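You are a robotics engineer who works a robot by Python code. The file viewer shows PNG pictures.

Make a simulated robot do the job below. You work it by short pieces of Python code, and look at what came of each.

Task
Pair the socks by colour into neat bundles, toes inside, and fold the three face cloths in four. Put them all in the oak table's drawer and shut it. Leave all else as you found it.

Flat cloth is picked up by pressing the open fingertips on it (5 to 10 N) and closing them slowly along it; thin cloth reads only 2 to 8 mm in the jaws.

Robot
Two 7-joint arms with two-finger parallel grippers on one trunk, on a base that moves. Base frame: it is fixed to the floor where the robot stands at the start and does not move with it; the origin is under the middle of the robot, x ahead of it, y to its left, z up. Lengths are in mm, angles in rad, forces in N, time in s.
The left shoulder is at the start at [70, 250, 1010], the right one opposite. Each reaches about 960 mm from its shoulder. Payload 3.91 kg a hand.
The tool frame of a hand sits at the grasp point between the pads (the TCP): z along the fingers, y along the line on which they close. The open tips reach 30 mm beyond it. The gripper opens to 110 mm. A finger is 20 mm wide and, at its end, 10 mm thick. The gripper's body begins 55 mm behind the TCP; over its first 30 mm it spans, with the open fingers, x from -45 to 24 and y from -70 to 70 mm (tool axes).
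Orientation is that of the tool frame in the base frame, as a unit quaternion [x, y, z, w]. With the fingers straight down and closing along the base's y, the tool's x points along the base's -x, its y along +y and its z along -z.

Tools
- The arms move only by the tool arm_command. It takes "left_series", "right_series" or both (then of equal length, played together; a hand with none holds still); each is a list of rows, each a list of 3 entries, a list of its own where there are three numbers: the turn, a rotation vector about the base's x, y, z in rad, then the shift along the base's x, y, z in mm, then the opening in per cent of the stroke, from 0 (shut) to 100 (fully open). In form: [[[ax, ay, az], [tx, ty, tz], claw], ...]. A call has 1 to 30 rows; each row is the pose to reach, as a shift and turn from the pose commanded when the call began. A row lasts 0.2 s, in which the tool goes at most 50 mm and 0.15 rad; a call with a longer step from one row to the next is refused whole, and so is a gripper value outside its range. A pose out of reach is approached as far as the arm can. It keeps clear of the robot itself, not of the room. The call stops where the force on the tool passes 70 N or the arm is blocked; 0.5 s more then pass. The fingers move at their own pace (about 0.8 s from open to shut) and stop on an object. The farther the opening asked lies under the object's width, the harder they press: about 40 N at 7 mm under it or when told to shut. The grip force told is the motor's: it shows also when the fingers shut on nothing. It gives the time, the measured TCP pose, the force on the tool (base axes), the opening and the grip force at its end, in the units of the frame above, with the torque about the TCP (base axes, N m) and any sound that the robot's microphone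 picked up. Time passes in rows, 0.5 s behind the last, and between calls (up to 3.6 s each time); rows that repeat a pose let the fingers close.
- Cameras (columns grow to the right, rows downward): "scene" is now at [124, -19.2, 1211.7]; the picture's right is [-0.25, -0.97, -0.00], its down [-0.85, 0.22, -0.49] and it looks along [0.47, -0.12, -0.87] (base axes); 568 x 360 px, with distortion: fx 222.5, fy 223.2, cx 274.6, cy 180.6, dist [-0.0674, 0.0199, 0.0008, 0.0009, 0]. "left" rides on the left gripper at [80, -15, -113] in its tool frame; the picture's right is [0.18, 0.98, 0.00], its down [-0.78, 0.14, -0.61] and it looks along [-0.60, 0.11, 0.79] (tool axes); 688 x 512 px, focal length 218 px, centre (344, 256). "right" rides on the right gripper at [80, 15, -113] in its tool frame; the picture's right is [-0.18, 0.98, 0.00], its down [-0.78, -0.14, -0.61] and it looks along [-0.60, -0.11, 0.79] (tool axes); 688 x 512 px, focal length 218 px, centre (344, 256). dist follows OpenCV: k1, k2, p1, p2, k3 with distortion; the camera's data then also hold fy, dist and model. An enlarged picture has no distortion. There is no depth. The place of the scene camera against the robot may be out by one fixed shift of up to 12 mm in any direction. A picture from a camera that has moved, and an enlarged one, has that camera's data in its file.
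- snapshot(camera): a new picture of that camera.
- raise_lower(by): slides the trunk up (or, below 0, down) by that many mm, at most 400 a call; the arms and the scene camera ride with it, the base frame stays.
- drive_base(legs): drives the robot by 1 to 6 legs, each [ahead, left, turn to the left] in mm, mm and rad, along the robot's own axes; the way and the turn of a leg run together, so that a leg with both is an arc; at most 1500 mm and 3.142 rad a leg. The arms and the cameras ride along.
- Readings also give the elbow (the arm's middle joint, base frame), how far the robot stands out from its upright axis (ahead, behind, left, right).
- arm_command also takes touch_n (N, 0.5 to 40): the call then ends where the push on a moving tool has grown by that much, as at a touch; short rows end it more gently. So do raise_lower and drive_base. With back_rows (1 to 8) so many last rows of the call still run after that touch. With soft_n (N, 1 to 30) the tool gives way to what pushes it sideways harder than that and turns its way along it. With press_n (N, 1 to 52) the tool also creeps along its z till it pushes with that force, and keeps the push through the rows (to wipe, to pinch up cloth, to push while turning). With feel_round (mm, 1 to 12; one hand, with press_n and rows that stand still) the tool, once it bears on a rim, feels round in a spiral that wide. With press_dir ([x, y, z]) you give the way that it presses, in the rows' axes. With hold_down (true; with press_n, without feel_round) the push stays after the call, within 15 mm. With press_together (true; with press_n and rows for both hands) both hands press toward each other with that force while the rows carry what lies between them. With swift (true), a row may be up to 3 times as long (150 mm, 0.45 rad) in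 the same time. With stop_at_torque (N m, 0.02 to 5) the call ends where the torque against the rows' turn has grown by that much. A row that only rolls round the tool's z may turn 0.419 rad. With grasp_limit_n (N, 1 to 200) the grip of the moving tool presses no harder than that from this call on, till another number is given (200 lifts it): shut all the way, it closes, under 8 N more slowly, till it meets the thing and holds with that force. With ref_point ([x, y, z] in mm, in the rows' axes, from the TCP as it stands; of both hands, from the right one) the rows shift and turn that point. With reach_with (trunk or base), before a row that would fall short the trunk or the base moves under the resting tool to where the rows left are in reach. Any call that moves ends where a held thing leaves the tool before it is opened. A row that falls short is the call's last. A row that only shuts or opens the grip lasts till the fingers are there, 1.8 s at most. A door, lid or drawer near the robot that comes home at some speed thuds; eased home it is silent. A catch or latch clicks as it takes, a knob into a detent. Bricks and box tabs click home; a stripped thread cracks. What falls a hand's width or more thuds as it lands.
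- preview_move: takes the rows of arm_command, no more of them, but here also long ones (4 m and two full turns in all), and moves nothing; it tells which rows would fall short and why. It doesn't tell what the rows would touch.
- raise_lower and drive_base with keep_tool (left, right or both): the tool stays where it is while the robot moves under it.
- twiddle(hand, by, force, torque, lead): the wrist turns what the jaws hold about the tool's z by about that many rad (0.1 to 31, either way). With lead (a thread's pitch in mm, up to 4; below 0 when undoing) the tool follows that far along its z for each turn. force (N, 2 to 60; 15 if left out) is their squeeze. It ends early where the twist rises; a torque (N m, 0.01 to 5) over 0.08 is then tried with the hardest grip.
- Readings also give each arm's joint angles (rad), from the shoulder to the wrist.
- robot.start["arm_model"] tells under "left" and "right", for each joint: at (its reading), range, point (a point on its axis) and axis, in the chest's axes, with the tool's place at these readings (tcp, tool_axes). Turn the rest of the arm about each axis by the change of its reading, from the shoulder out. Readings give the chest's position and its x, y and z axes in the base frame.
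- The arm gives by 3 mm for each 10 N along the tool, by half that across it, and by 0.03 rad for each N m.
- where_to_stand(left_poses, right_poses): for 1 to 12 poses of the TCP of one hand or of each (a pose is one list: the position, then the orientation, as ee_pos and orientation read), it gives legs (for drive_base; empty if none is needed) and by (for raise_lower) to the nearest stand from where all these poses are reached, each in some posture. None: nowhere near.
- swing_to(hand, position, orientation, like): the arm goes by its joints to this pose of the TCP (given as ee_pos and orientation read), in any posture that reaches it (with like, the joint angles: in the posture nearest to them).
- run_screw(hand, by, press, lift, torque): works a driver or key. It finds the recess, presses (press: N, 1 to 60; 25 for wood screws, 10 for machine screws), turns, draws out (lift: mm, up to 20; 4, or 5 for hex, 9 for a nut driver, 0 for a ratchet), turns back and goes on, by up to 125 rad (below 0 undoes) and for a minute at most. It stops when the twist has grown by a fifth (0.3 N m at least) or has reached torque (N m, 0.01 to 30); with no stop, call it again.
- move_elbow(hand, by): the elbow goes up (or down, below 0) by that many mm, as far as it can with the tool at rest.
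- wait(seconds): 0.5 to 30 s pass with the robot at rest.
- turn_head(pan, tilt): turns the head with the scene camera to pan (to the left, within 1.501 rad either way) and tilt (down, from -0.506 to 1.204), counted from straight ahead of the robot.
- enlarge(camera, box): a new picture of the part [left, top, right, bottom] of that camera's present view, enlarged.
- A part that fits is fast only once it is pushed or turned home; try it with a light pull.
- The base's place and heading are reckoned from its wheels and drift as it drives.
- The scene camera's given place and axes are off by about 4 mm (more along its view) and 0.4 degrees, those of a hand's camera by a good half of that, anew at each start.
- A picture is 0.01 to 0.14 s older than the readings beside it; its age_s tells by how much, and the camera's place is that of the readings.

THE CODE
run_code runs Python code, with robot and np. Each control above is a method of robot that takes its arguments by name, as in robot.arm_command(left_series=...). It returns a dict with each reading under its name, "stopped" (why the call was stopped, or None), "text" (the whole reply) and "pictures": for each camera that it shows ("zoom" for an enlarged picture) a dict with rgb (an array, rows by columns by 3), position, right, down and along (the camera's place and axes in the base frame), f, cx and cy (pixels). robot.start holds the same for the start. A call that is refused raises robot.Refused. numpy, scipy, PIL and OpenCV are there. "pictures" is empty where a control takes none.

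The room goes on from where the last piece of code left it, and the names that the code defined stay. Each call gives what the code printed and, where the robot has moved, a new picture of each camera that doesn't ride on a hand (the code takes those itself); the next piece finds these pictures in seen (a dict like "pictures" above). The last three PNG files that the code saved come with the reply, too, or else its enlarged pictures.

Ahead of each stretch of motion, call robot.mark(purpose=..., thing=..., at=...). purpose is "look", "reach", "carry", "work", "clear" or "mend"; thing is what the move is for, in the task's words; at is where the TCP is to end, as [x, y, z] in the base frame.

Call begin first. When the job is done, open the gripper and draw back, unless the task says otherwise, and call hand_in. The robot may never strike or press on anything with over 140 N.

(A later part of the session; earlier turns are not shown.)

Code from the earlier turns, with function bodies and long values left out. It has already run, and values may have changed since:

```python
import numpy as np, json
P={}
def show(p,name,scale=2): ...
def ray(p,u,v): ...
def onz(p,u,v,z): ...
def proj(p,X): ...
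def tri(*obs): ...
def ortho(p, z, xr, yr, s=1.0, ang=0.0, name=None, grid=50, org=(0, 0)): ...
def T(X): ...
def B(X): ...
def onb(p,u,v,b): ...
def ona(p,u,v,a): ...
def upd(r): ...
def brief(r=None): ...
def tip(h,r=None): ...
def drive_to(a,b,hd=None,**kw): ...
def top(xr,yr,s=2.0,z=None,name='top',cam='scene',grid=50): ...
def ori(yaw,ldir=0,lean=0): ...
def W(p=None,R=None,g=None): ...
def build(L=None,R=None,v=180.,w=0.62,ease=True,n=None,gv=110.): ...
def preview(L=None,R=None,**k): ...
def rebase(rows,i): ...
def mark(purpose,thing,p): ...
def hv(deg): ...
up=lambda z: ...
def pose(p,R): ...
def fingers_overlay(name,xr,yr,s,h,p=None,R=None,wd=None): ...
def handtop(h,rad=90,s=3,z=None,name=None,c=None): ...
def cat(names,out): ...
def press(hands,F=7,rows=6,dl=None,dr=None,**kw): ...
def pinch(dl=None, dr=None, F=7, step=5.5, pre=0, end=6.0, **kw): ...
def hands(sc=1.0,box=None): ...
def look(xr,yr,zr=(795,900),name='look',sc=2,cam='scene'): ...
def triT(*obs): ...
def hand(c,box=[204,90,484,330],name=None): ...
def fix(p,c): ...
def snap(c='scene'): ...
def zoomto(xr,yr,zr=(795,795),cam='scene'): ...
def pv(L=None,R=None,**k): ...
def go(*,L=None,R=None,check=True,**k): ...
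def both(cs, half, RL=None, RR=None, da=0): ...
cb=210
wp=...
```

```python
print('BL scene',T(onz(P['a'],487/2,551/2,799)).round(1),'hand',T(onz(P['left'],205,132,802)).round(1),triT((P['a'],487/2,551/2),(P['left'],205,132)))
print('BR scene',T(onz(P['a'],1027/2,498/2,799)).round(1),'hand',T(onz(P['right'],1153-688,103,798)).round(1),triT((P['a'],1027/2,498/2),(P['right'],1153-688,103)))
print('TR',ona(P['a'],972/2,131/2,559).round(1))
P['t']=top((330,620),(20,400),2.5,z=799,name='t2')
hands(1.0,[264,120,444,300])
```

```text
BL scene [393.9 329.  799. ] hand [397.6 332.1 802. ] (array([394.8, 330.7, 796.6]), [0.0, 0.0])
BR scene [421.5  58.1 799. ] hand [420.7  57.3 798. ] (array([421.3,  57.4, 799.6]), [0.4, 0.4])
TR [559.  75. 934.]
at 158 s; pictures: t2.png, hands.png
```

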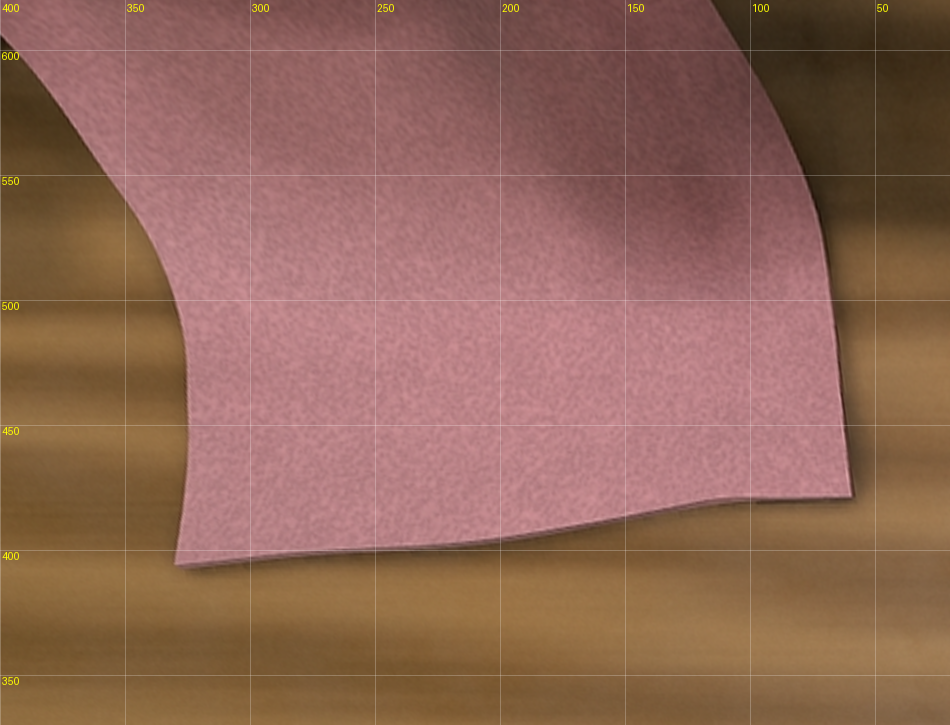

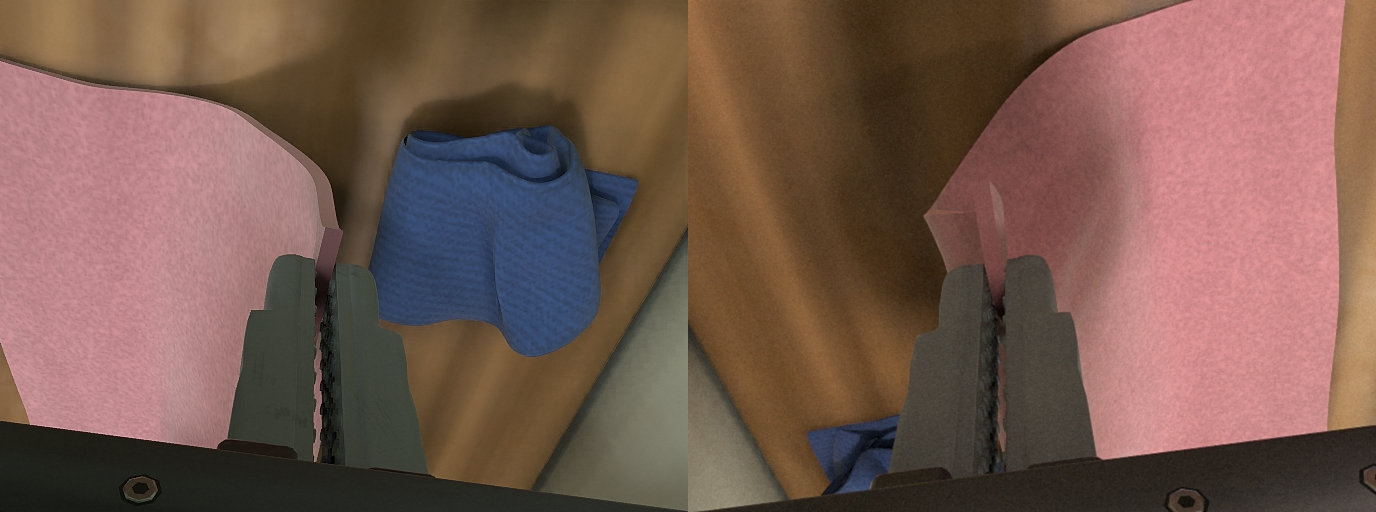

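```python
tl=np.array([406,312,809.]); tr=np.array([426,92,805.])
mark('work','pink face cloth',tl)
pl_,pr_=tip('left')[0],tip('right')[0]
def fb(p0,p1,fr,zs): return [np.r_[(p0+(p1-p0)*f)[:2],p1[2]+z] for f,z in zip(fr,zs)]
fr=[0.25,0.58,0.86,1]; zs=[112,78,34,0]; ln=[8,19,30,35]; yw=[2,4,5,5]
go(L=[W(p,ori(-90+y,185,l)) for p,l,y in zip(fb(pl_,tl,fr,zs),ln,yw)],R=[W(p,ori(90+y,185,l)) for p,l,y in zip(fb(pr_,tr,fr,zs),ln,yw)],v=110,w=0.5)
hands(1.0,[184,70,504,330])
P['a']=look((330,600),(40,380),(795,860),sc=1.5)
```

```text
left tip [406.1 310.2 811.3] z [ 0.58  0.05 -0.82] yaw -85 F [ 1.4 -3.   2.6] w 4.1 gf 6.9 elb [ 110.  527. 1230.] q [ 0.95  1.59 -1.91  2.32 -0.01 -0.78  0.08]
right tip [425.6  91.5 806.1] z [ 0.57  0.06 -0.82] yaw 94 F [0.5 3.3 0.4] w 3.9 gf 9.2 elb [ 453. -238. 1104.] q [ 1.22 -0.3  -2.03  1.65  0.64 -1.55  0.52]
t 160.8 stopped None base [  33. -124.] 0.32 chest z 1240.3
["left joints allow a turn about the tool's z of: [2.967, -2.793]", "right joints allow a turn about the tool's z of: [2.793, -3.665]"]
at 161 s; pictures: scene, hands.png, look.png
```

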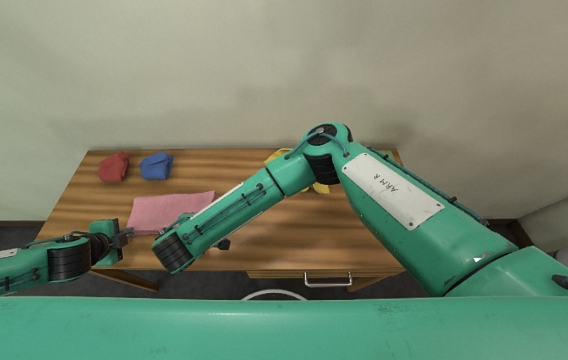

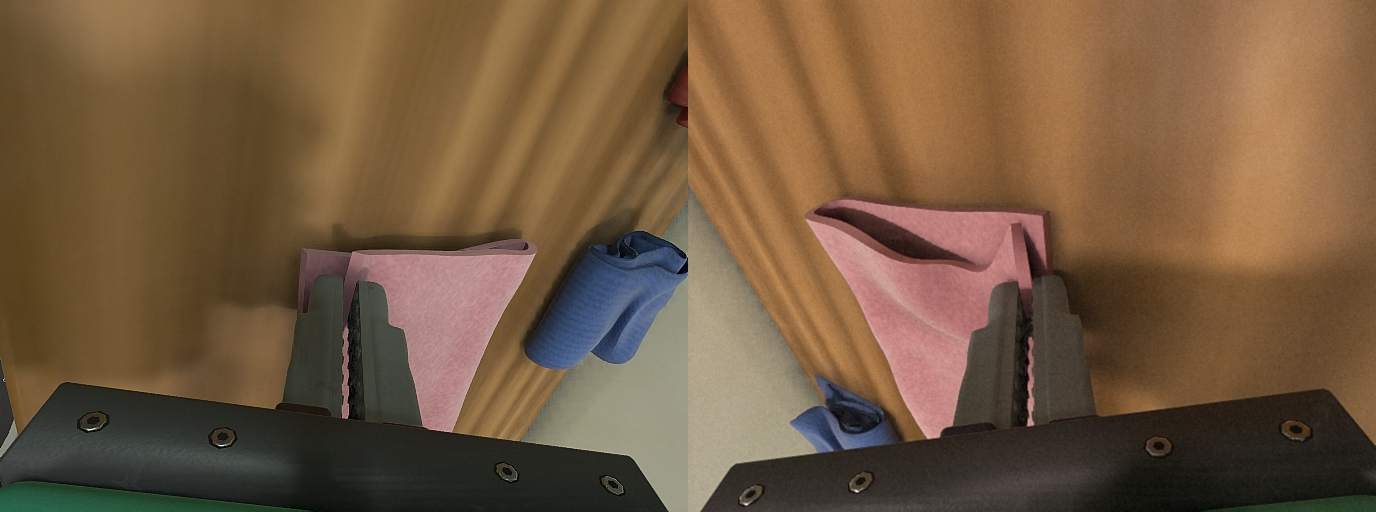

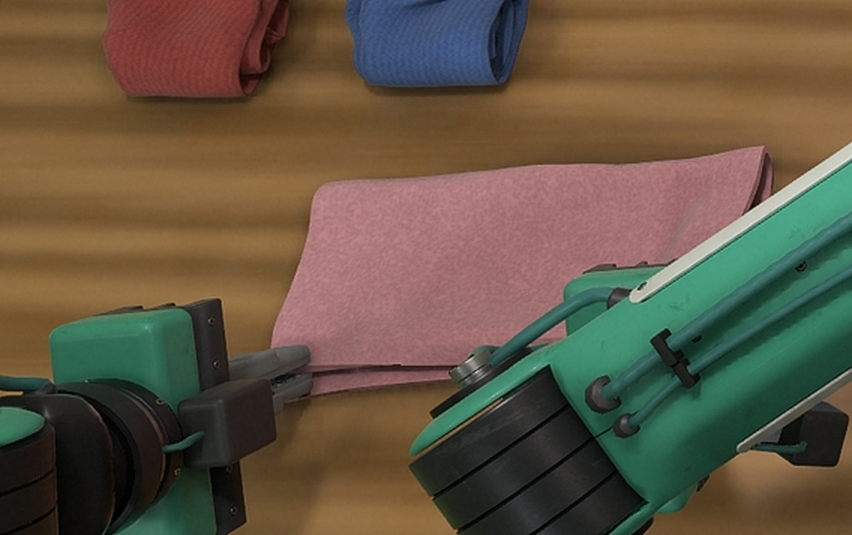

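```python
pl_,pr_=tip('left')[0],tip('right')[0]
s35,c35=np.sin(np.radians(35)),np.cos(np.radians(35))
nr=hv(5)*c35+up(s35); ax=-hv(5)*s35+up(c35)
ql=pl_+[-10,0,1.5]; qr=pr_+[-4,0,0.5]
go(L=[W(pl_+[-3,0,2]),W(ql)],R=[W(pr_+[-1,0,1]),W(qr)],v=40,quiet=True)
mark('clear','pink face cloth',ql+ax*50)
go(L=[W(ql+nr*9,g=22)],R=[W(qr+nr*9,g=22)],gv=45,ease=False,quiet=True)
eL=np.array([551,-141,0.]); eR=np.array([548,-296,0.])
mark('reach','yellow face cloth',eL+up(801))
go(L=[W(ql+nr*9+ax*40+[-8,0,0],g=26),W([410,200,890],ori(-88,183,20),32),W(eL+[-25,20,865],ori(-92,178,5)),W(eL+[-5,0,828])],
   R=[W(qr+nr*9+ax*40+[-8,0,0],g=26),W([420,-10,890],ori(93,183,20),32),W(eR+[-25,0,865],ori(92,182,5)),W(eR+[-5,0,826])],v=220)
handtop('left',z=802,rad=70,s=4); handtop('right',z=799,rad=70,s=4); cat(['ht_left','ht_right'],'ht')
hands(1.0,[204,90,484,330])
P['t']=top((350,600),(20,380),2.5,z=803,name='t2')
```

```text
Traceback (most recent call last):
  File "code56", line 11, in <module>
    go(L=[W(ql+nr*9+ax*40+[-8,0,0],g=26),W([410,200,890],ori(-88,183,20),32),W(eL+[-25,20,865],ori(-92,178,5)),W(eL+[-5,0,828])],
    ~~^^^^^^^^^^^^^^^^^^^^^^^^^^^^^^^^^^^^^^^^^^^^^^^^^^^^^^^^^^^^^^^^^^^^^^^^^^^^^^^^^^^^^^^^^^^^^^^^^^^^^^^^^^^^^^^^^^^^^^^^^^^
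  File "code48", line 10, in go
    assert t.startswith('every row'),t
           ~~~~~~~~~~~~^^^^^^^^^^^^^
AssertionError: left hand would fall short: row 4, 5 (row 4: joint 4 at its end (1 is at the shoulder); short by 22.0 mm and 0.052 rad; another posture of the arm reaches the last pose; with reach_with the robot looks for a place from which the rows are in reach)
at 164 s; pictures: scene
```

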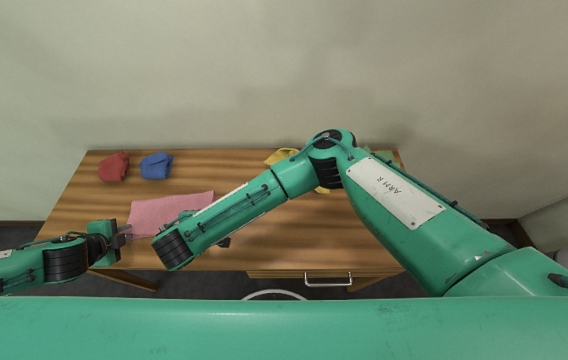

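```python
go(L=[W(ql+nr*9+ax*36+[-6,0,0],ori(-85,185,31),26),W([425,255,885],ori(-88,183,10),32),W(eL+[-25,25,868],ori(-92,178,5)),W(eL+[-5,0,828])],
   R=[W(qr+nr*9+ax*36+[-6,0,0],ori(95,185,31),26),W([430,35,885],ori(93,183,10),32),W(eR+[-25,15,868],ori(92,182,5)),W(eR+[-5,0,826])],v=220)
handtop('left',z=802,rad=70,s=4); handtop('right',z=799,rad=70,s=4); cat(['ht_left','ht_right'],'ht')
hands(1.0,[204,90,484,330])
P['t']=top((350,600),(20,380),2.5,z=803,name='t2')
```

```text
left tip [ 545.7 -141.   828.4] z [ 0.09  0.   -1.  ] yaw -92 F [ 0.1 -0.1  0.1] w 30.0 gf 0.1 elb [ 457.  222. 1077.] q [ 1.14  0.3  -1.56  1.72  1.05 -1.51 -0.16]
right tip [ 543.6 -295.5  826.4] z [ 0.09  0.   -1.  ] yaw 92 F [ 0.7  0.5 -0.4] w 32.5 gf 0.0 elb [ 388. -631. 1133.] q [ 1.22  0.74 -1.67  1.95  1.11 -1.33 -0.34]
t 168.0 stopped None base [  33. -124.] 0.32 chest z 1240.0
["left joints allow a turn about the tool's z of: [2.967, -3.84]", "right joints allow a turn about the tool's z of: [4.014, -2.793]"]
at 168 s; pictures: scene, ht.png, hands.png, t2.png
```

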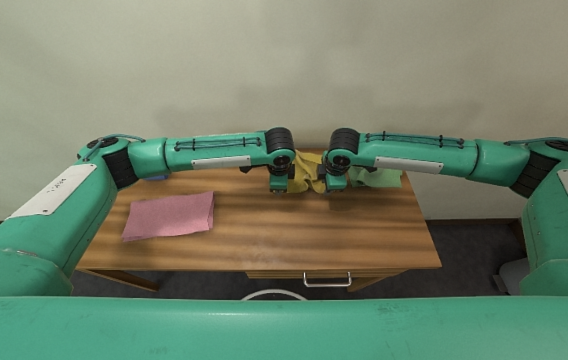

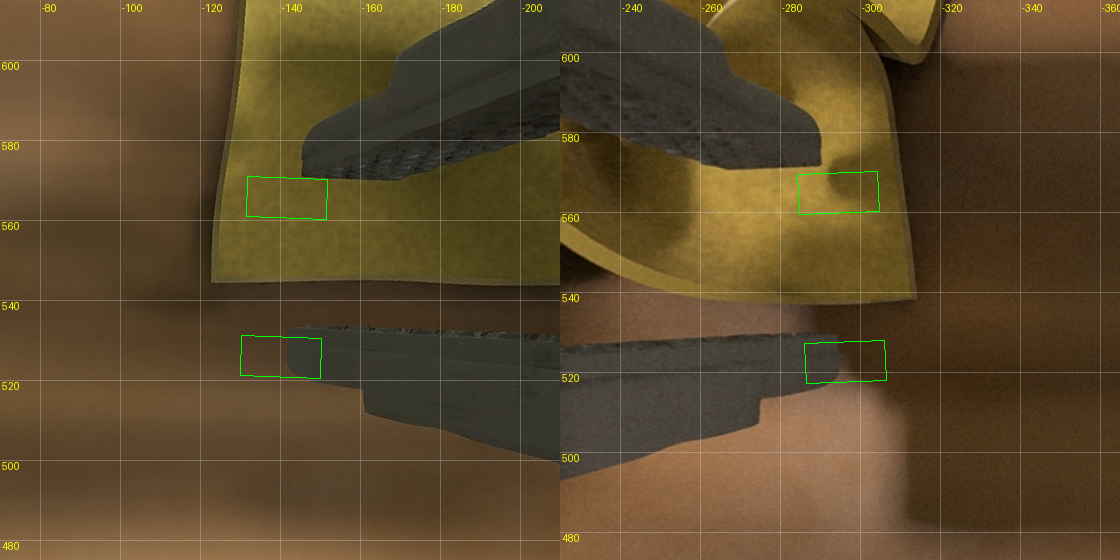

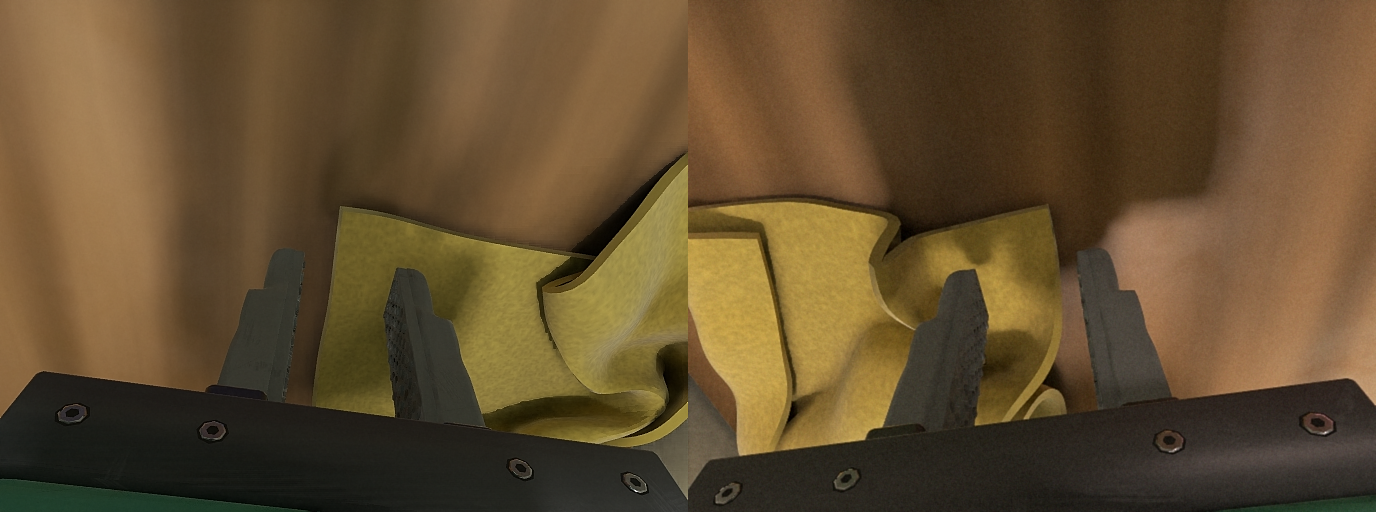

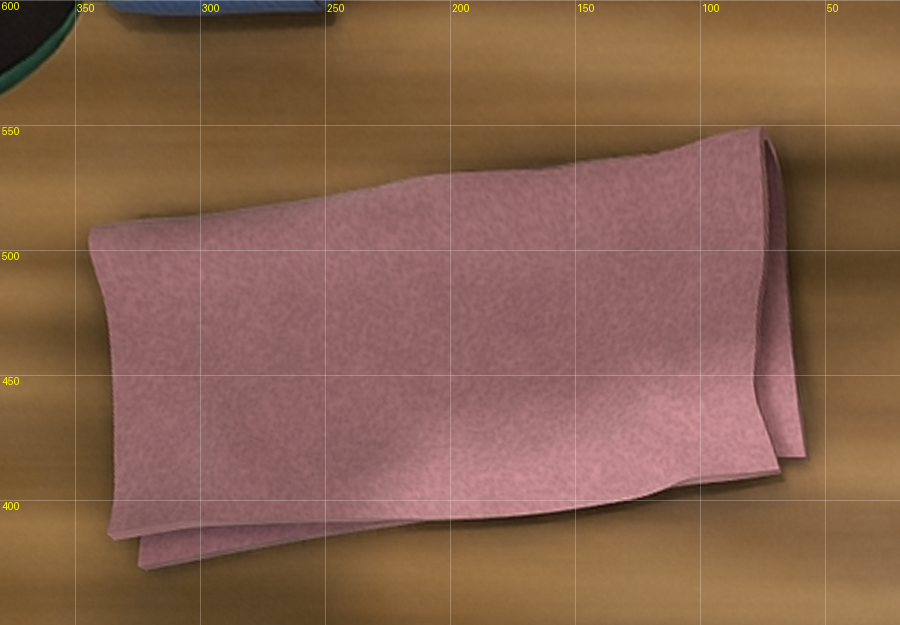

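```python
go(L=[W([552,-141,812]),W([553,-141,805])],R=[W([544,-297,810],ori(90,180,5)),W([545,-297,803])],v=70,quiet=True)
r=press(('left','right'),7,4)
assert T(r['right_force'])[2]>4 and T(r['left_force'])[2]>4
pinch(hv(-2),hv(0),end=4,step=5)
hands(1.0,[224,110,464,320])
```

```text
left tip [ 553.3 -141.2  800.7] z [ 0.09  0.   -1.  ] yaw -92 F [1.  0.1 6.9] w 30.0 gf 0.1 elb [ 454.  218. 1068.] q [ 1.12  0.28 -1.59  1.66  1.03 -1.45 -0.19]
right tip [ 545.2 -297.7  797.7] z [ 0.09 -0.   -1.  ] yaw 90 F [ 0.3 -1.6 10.5] w 32.3 gf 0.1 elb [ 386. -626. 1118.] q [ 1.18  0.73 -1.68  1.89  1.08 -1.29 -0.32]
t 170.2 stopped None base [  33. -124.] 0.32 chest z 1239.9
["left joints allow a turn about the tool's z of: [2.967, -4.014]", "right joints allow a turn about the tool's z of: [4.538, -2.793]"]
left tip [ 567.4 -142.3  802. ] z [ 0.09 -0.   -1.  ] yaw -92 F [-1.  -1.8  6.3] w 3.9 gf 5.0 elb [ 456.  215. 1070.] q [ 1.12  0.28 -1.58  1.62  1.04 -1.45 -0.22]
right tip [ 560.  -297.2  798.2] z [ 0.09  0.   -1.  ] yaw 90 F [-1.1  0.9  6. ] w 2.6 gf 40.5 elb [ 390. -622. 1118.] q [ 1.18  0.72 -1.67  1.85  1.09 -1.29 -0.35]
t 172.0 stopped None base [  33. -124.] 0.32 chest z 1239.5
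["left joints allow a turn about the tool's z of: [2.967, -4.014]", "right joints allow a turn about the tool's z of: [4.538, -2.793]"]
at 172 s; pictures: scene, hands.png
```

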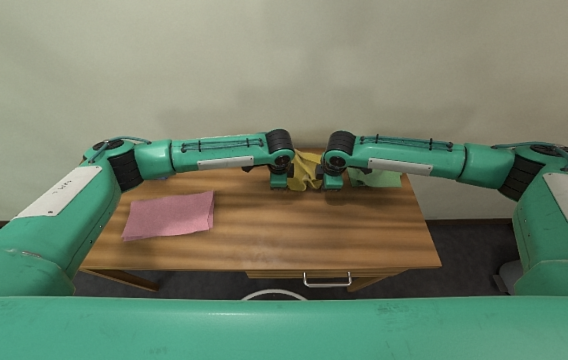

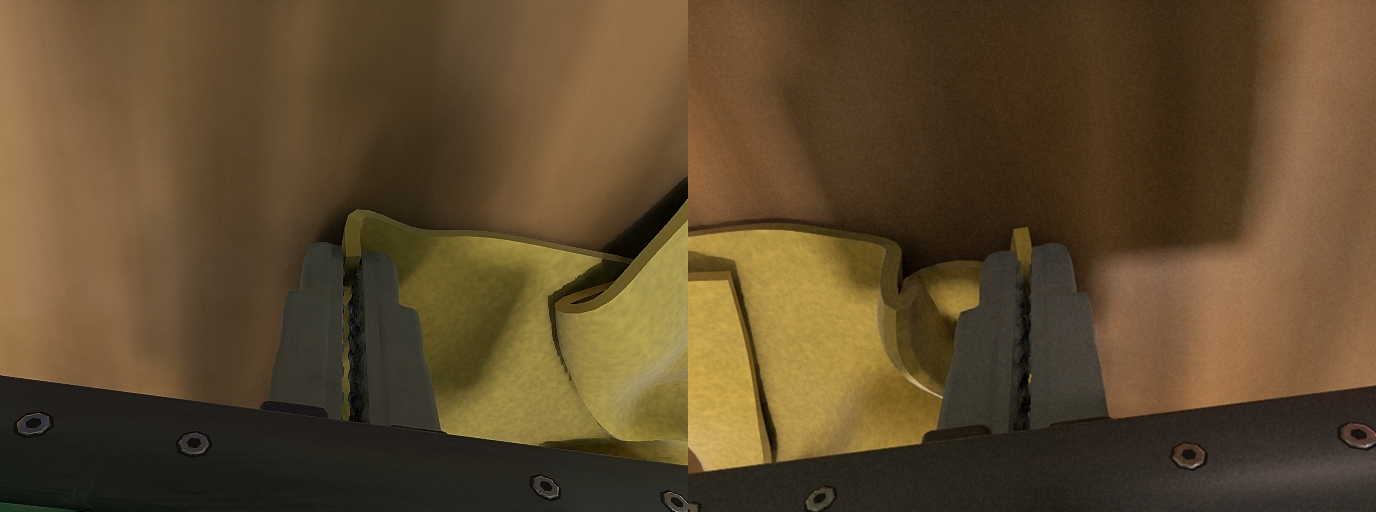

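```python
mark('carry','yellow face cloth',[400,5,1105])
go(**both([[560,-215,870],[535,-195,980],[470,-145,1090],[400,-115,1108]],[88,105,113,114],ori(-90),ori(90)),v=150)
P['a']=look((380,430),(-290,60),(800,1160),sc=1.5)
hands(1.0,[270,110,420,260])
```

```text
left tip [4.0000e+02 5.0000e-01 1.1075e+03] z [ 0. -0. -1.] yaw -90 F [ 0.3 -0.5 -0.3] w 2.5 gf 40.2 elb [ 428.  362. 1255.] q [ 1.6   0.68 -1.29  2.37  1.79 -1.76  0.15]
right tip [ 399.3 -229.  1103.6] z [ 0. -0. -1.] yaw 90 F [ 0.5  0.3 -0.7] w 2.5 gf 39.8 elb [ 434. -594. 1270.] q [ 1.65  0.63 -1.36  2.34  1.79 -1.71  0.16]
t 175.7 stopped None base [  33. -124.] 0.32 chest z 1240.3
["left joints allow a turn about the tool's z of: [3.142, -2.967]", "right joints allow a turn about the tool's z of: [2.967, -3.142]"]
at 177 s; pictures: scene, look.png, hands.png
```

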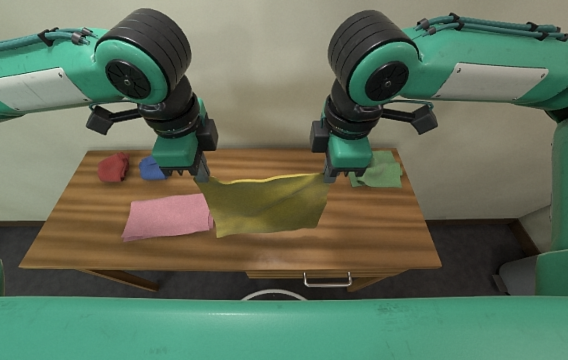

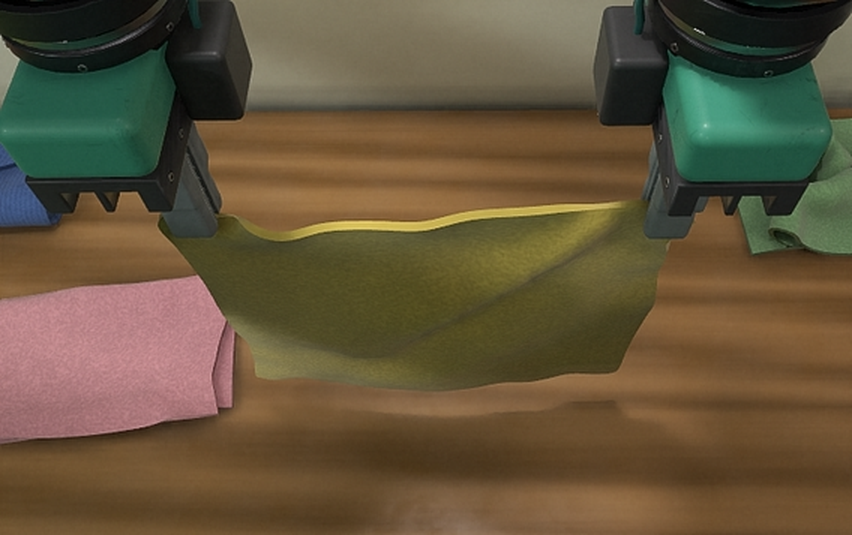

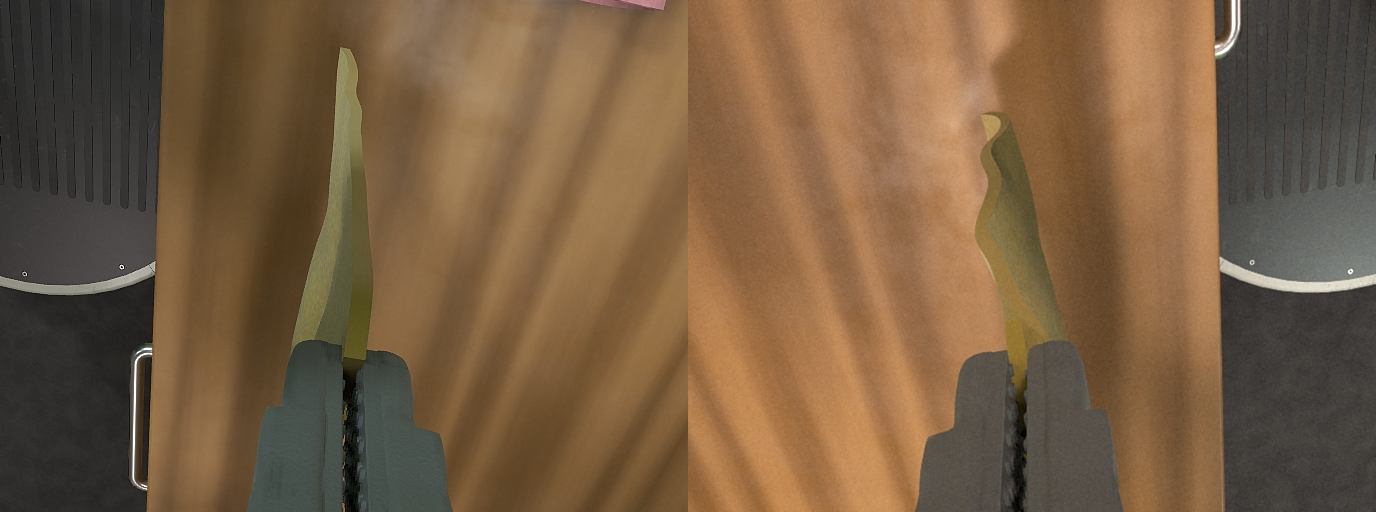

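```python
mark('work','yellow face cloth',[555,6,938])
cb=-115
wp=both([[372,cb,1082],[400,cb,1040],[478,cb,982],[555,cb,938]],[119,120,120,120])
go(**wp,v=160)
P['a']=look((330,600),(-290,60),(795,960),sc=2)
hands(1.0)
P['t']=top((330,620),(-290,60),2.5,z=799,name='t2')
```

```text
left tip [555.    4.8 939.5] z [-0.01 -0.   -1.  ] yaw -90 F [-0.1 -1.5  0.2] w 2.5 gf 39.3 elb [ 426.  354. 1168.] q [ 1.35  0.66 -1.51  1.94  1.38 -1.56 -0.29]
right tip [ 555.1 -234.8  935.7] z [-0.  0. -1.] yaw 90 F [ 0.2  1.7 -0.7] w 2.5 gf 39.5 elb [ 436. -586. 1181.] q [ 1.4   0.61 -1.58  1.91  1.4  -1.52 -0.27]
t 180.6 stopped None base [  33. -124.] 0.32 chest z 1240.0
["left joints allow a turn about the tool's z of: [2.618, -3.491]", "right joints allow a turn about the tool's z of: [3.316, -2.618]"]
at 181 s; pictures: scene, look.png, hands.png, t2.png
```

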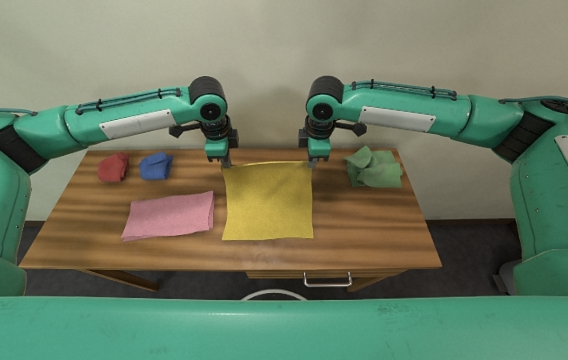

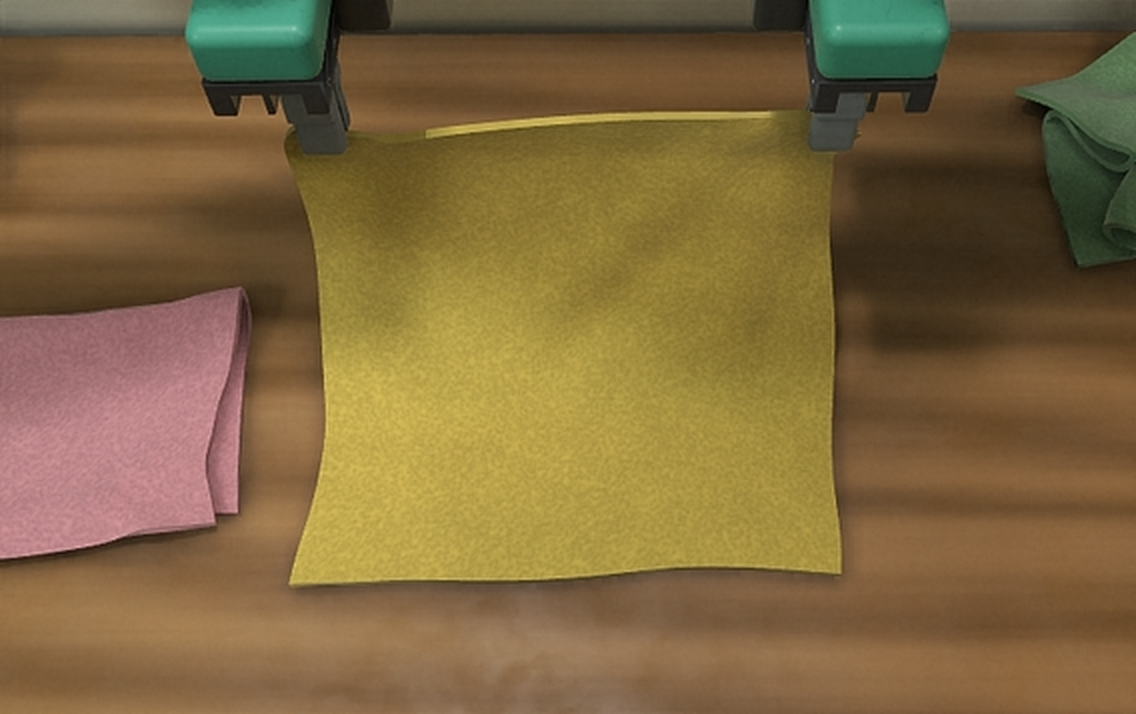

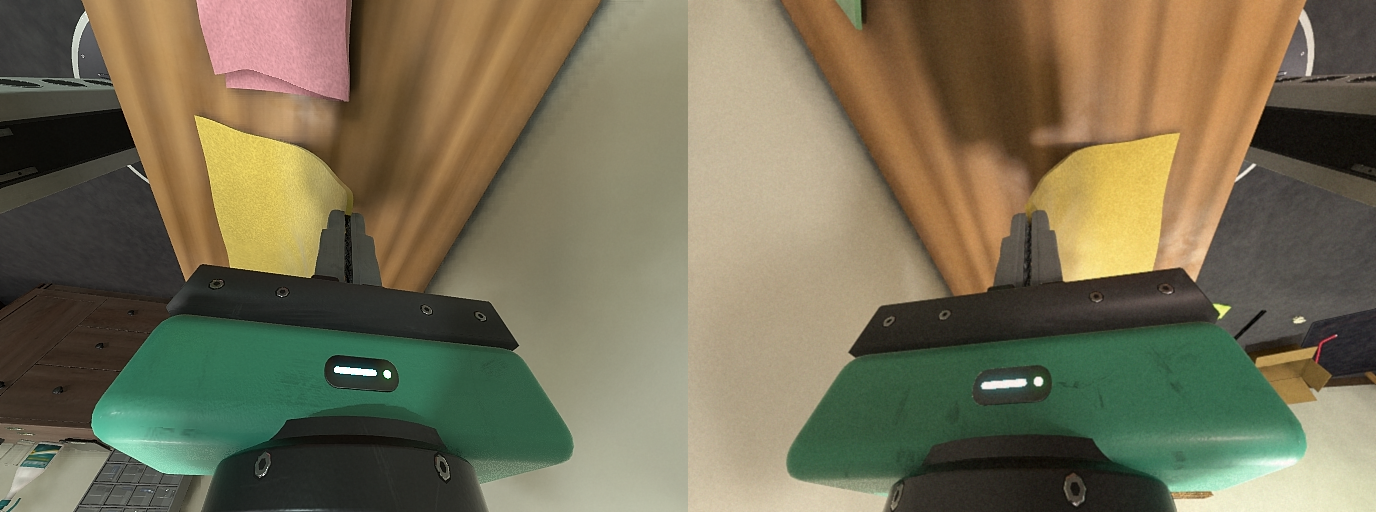

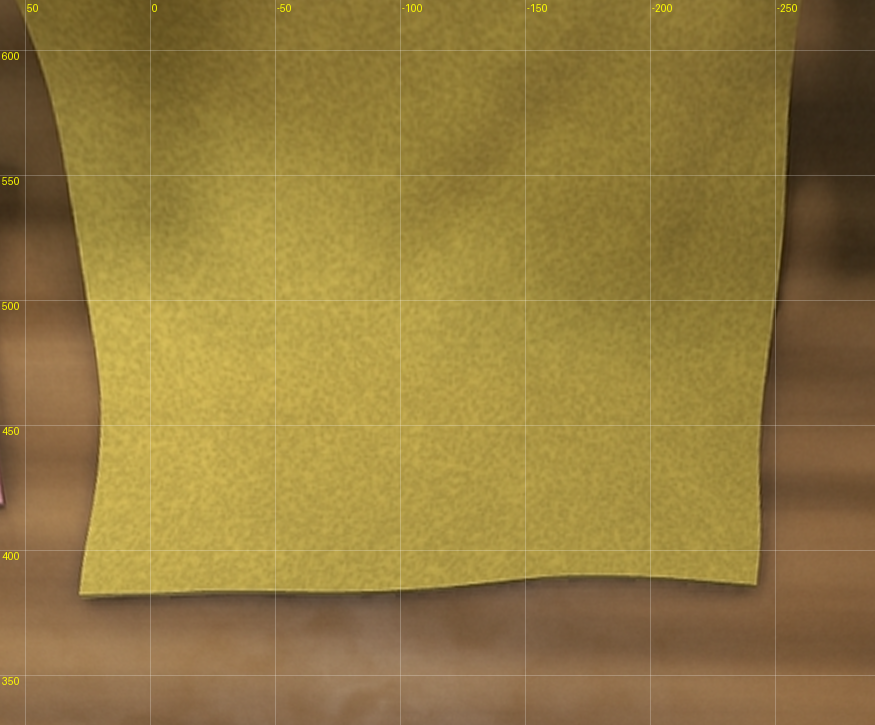

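```python
print(T(onz(P['left'],195,115,802)).round(1),T(onz(P['right'],1179-688,133,798)).round(1))
tl=np.array([388,10,813.]); tr=np.array([398,-230,808.])
mark('work','yellow face cloth',tl)
pl_,pr_=tip('left')[0],tip('right')[0]
fr=[0.25,0.58,0.86,1]; zs=[110,78,34,0]; ln=[8,18,27,32]; yw=[0,1,1,1]
go(L=[W(p,ori(-90+y,181,l)) for p,l,y in zip(fb(pl_,tl,fr,zs),ln,yw)],R=[W(p,ori(90+y,181,l)) for p,l,y in zip(fb(pr_,tr,fr,zs),ln,yw)],v=110,w=0.5)
hands(1.0,[184,70,504,330])
P['a']=look((330,600),(-290,60),(795,860),sc=1.5)
```

```text
[385.5  30.8 802. ] [ 383.9 -244.2  798. ]
left tip [388.4  10.  813.7] z [ 0.53  0.01 -0.85] yaw -89 F [ 0.4 -2.   0.3] w 2.5 gf 39.5 elb [ 370.  360. 1051.] q [ 0.98  0.67 -1.95  2.41  0.17 -1.67  0.33]
right tip [ 397.6 -229.2  808.8] z [ 0.52  0.01 -0.85] yaw 91 F [0.3 1.1 2.1] w 2.5 gf 40.2 elb [ 396. -577. 1061.] q [ 1.05  0.57 -2.    2.36  0.24 -1.64  0.37]
t 183.4 stopped None base [  33. -124.] 0.32 chest z 1239.3
["left joints allow a turn about the tool's z of: [4.014, -4.363]", "right joints allow a turn about the tool's z of: [4.363, -4.014]"]
at 183 s; pictures: scene, hands.png, look.png
```

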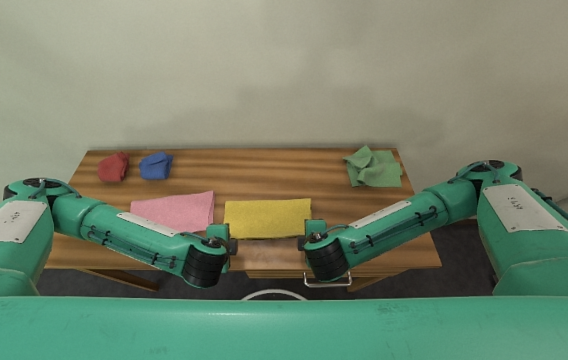

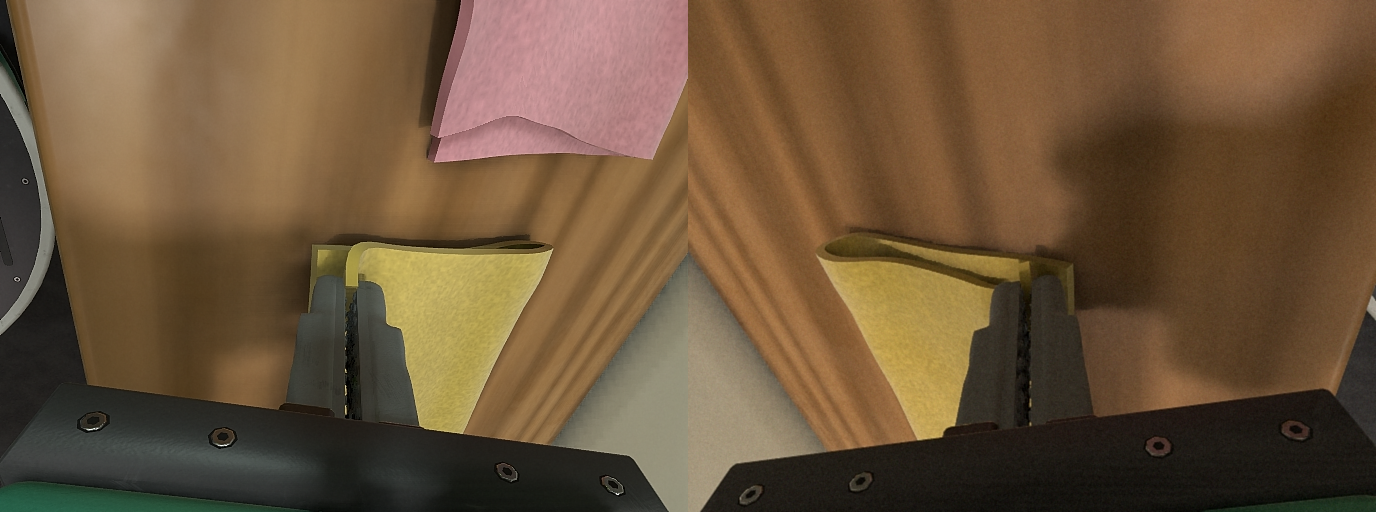

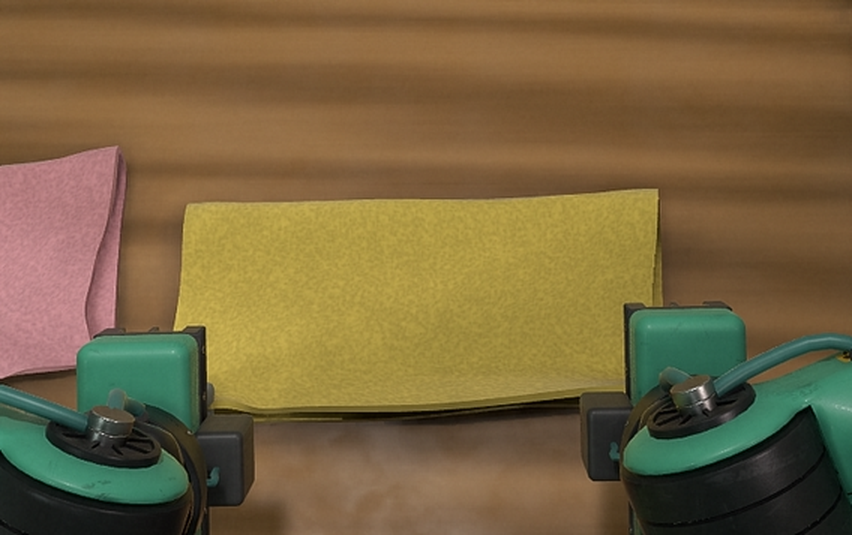

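```python
pl_,pr_=tip('left')[0],tip('right')[0]
s3,c3=np.sin(np.radians(32)),np.cos(np.radians(32))
nr=hv(1)*c3+up(s3); ax=-hv(1)*s3+up(c3)
ql=pl_+[0,0,1]; qr=pr_+[0,0,2]
mark('clear','yellow face cloth',ql+ax*40)
go(L=[W(ql+nr*9,g=21)],R=[W(qr+nr*9,g=21)],gv=45,ease=False,quiet=True)
eL=np.array([560,-400,0.]); eR=np.array([570,-554,0.])
mark('reach','green face cloth',eR+up(798))
go(L=[W(ql+nr*9+ax*32+[-6,0,0],ori(-89,181,26),26),W([440,-70,875],ori(-89,183,8),32),W(eL+[-50,70,880],ori(-85,185,5)),W(eL+[-20,10,865])],
   R=[W(qr+nr*9+ax*32+[-6,0,0],ori(91,181,26),26),W([445,-305,875],ori(90,180,8),32),W(eR+[-40,30,868],ori(90,180,5)),W(eR+[-5,0,826])],v=220)
handtop('left',z=802,rad=70,s=4,c=[580,-410]); handtop('right',z=799,rad=70,s=4); cat(['ht_left','ht_right'],'ht')
hands(1.0,[204,90,484,330])
P['t']=top((350,560),(-280,60),2.5,z=803,name='t2')
```

```text
left tip [ 540.  -390.3  864.3] z [ 0.08  0.01 -1.  ] yaw -85 F [0.  0.1 0.2] w 30.5 gf 0.1 elb [ 448.  -25. 1102.] q [ 1.19 -0.34 -1.53  1.09  1.09 -1.54 -0.04]
right tip [ 565.6 -554.3  825.5] z [ 0.09 -0.   -1.  ] yaw 90 F [ 0.1 -0.   0.1] w 30.4 gf 0.1 elb [ 258. -738. 1195.] q [ 1.32  1.2  -1.76  1.79  1.31 -1.1  -0.91]
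t 189.1 stopped None base [  33. -124.] 0.32 chest z 1239.6
["left joints allow a turn about the tool's z of: [2.967, -1.745]", "right joints allow a turn about the tool's z of: [3.84, -2.094]"]
at 189 s; pictures: scene, ht.png, hands.png, t2.png
```

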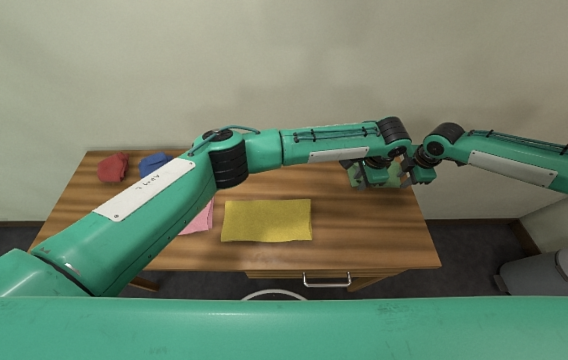

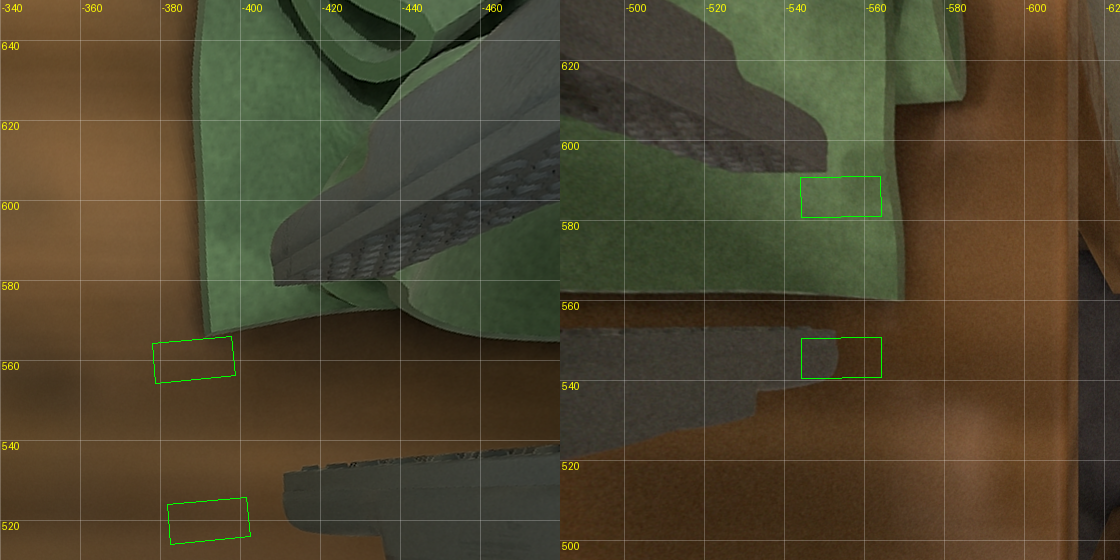

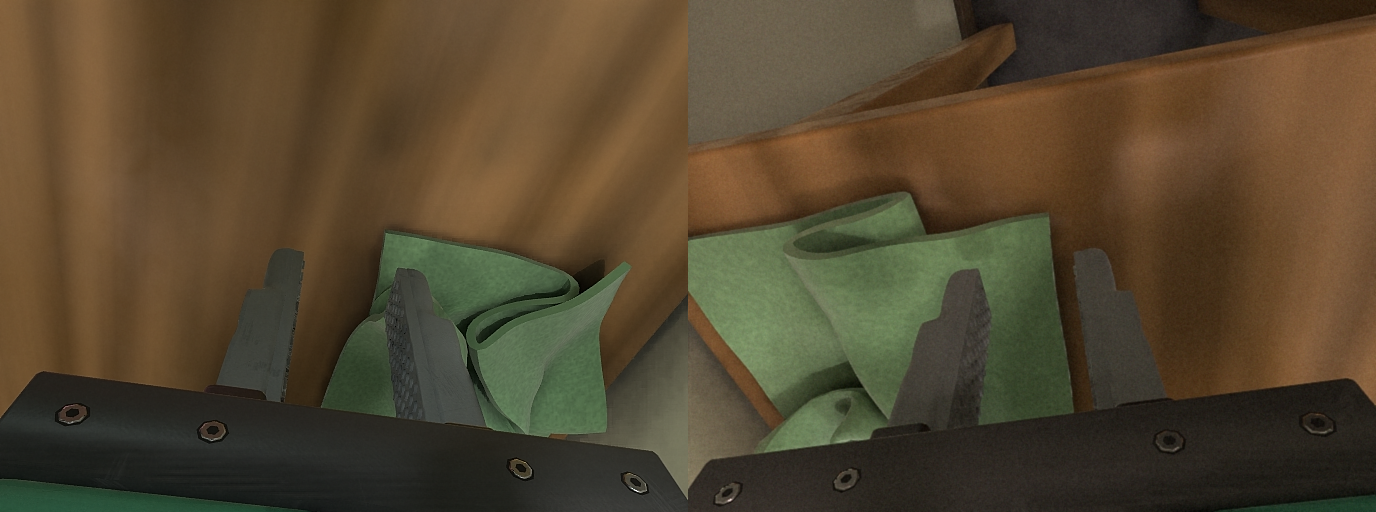

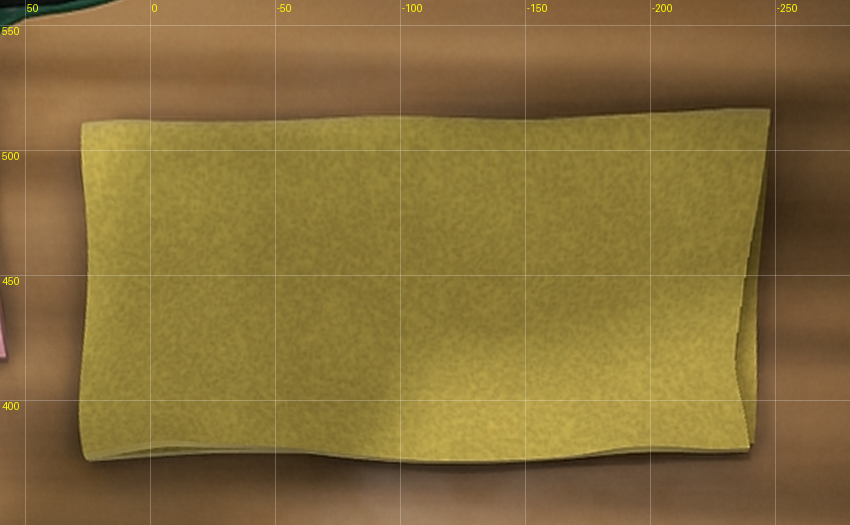

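```python
go(R=[W([568.5,-555,809]),W([569.5,-555,802])],v=70,quiet=True)
r=press(('right',),7,4); assert T(r['right_force'])[2]>4
r=pinch(None,hv(0),end=4,step=5)
hand('right',[224,110,464,320],name='before')
assert r['right_grip_width']>2
mark('work','green face cloth',[575,-605,825])
go(R=[W([582,-570,818]),W([575,-605,826],ori(90))],L=[W([548,-392,850]),W([562,-398,836],ori(-83,187,5))],v=90)
handtop('left',z=802,rad=70,s=4,c=[580,-410]);
hands(1.0,[204,90,484,330])
```

```text
left tip [ 539.5 -389.9  864.9] z [ 0.08  0.01 -1.  ] yaw -85 F [0.  0.1 0.1] w 30.5 gf 0.0 elb [ 448.  -26. 1102.] q [ 1.19 -0.34 -1.53  1.09  1.09 -1.54 -0.05]
right tip [ 570.1 -554.1  797.1] z [ 0.09 -0.   -1.  ] yaw 90 F [-0.2 -0.8  8.1] w 30.4 gf 0.0 elb [ 269. -732. 1183.] q [ 1.27  1.16 -1.77  1.74  1.29 -1.05 -0.91]
t 191.2 stopped None base [  33. -124.] 0.32 chest z 1239.8
["right joints allow a turn about the tool's z of: [3.84, -2.094]"]
left tip [ 539.8 -389.9  864.7] z [ 0.08  0.01 -1.  ] yaw -85 F [-0.  -0.1  0.1] w 30.5 gf 0.1 elb [ 448.  -26. 1102.] q [ 1.19 -0.34 -1.53  1.09  1.09 -1.54 -0.05]
right tip [ 583.7 -554.1  798.7] z [ 0.09  0.   -1.  ] yaw 90 F [-2.3  0.6  7.9] w 7.8 gf 15.6 elb [ 276. -727. 1181.] q [ 1.27  1.13 -1.76  1.69  1.32 -1.06 -0.94]
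t 192.7 stopped None base [  33. -124.] 0.32 chest z 1239.6
["right joints allow a turn about the tool's z of: [4.014, -2.094]"]
left tip [ 561.8 -398.1  835.3] z [ 0.08  0.01 -1.  ] yaw -83 F [-0.  -0.1  0.3] w 30.5 gf 0.0 elb [ 442.  -44. 1112.] q [ 1.21 -0.39 -1.63  0.93  1.16 -1.43 -0.08]
right tip [ 574.9 -605.2  823.1] z [-0.   -0.01 -1.  ] yaw 90 F [ 0.2  0.3 -0.2] w 2.6 gf 39.7 elb [ 259. -737. 1193.] q [ 1.3   1.19 -1.73  1.63  1.43 -1.17 -1.1 ]
t 194.4 stopped None base [  33. -124.] 0.32 chest z 1240.3
["left joints allow a turn about the tool's z of: [2.967, -0.349]", "right joints allow a turn about the tool's z of: [4.014, -1.745]"]
at 195 s; pictures: scene, before.png, ht_left.png, hands.png
```

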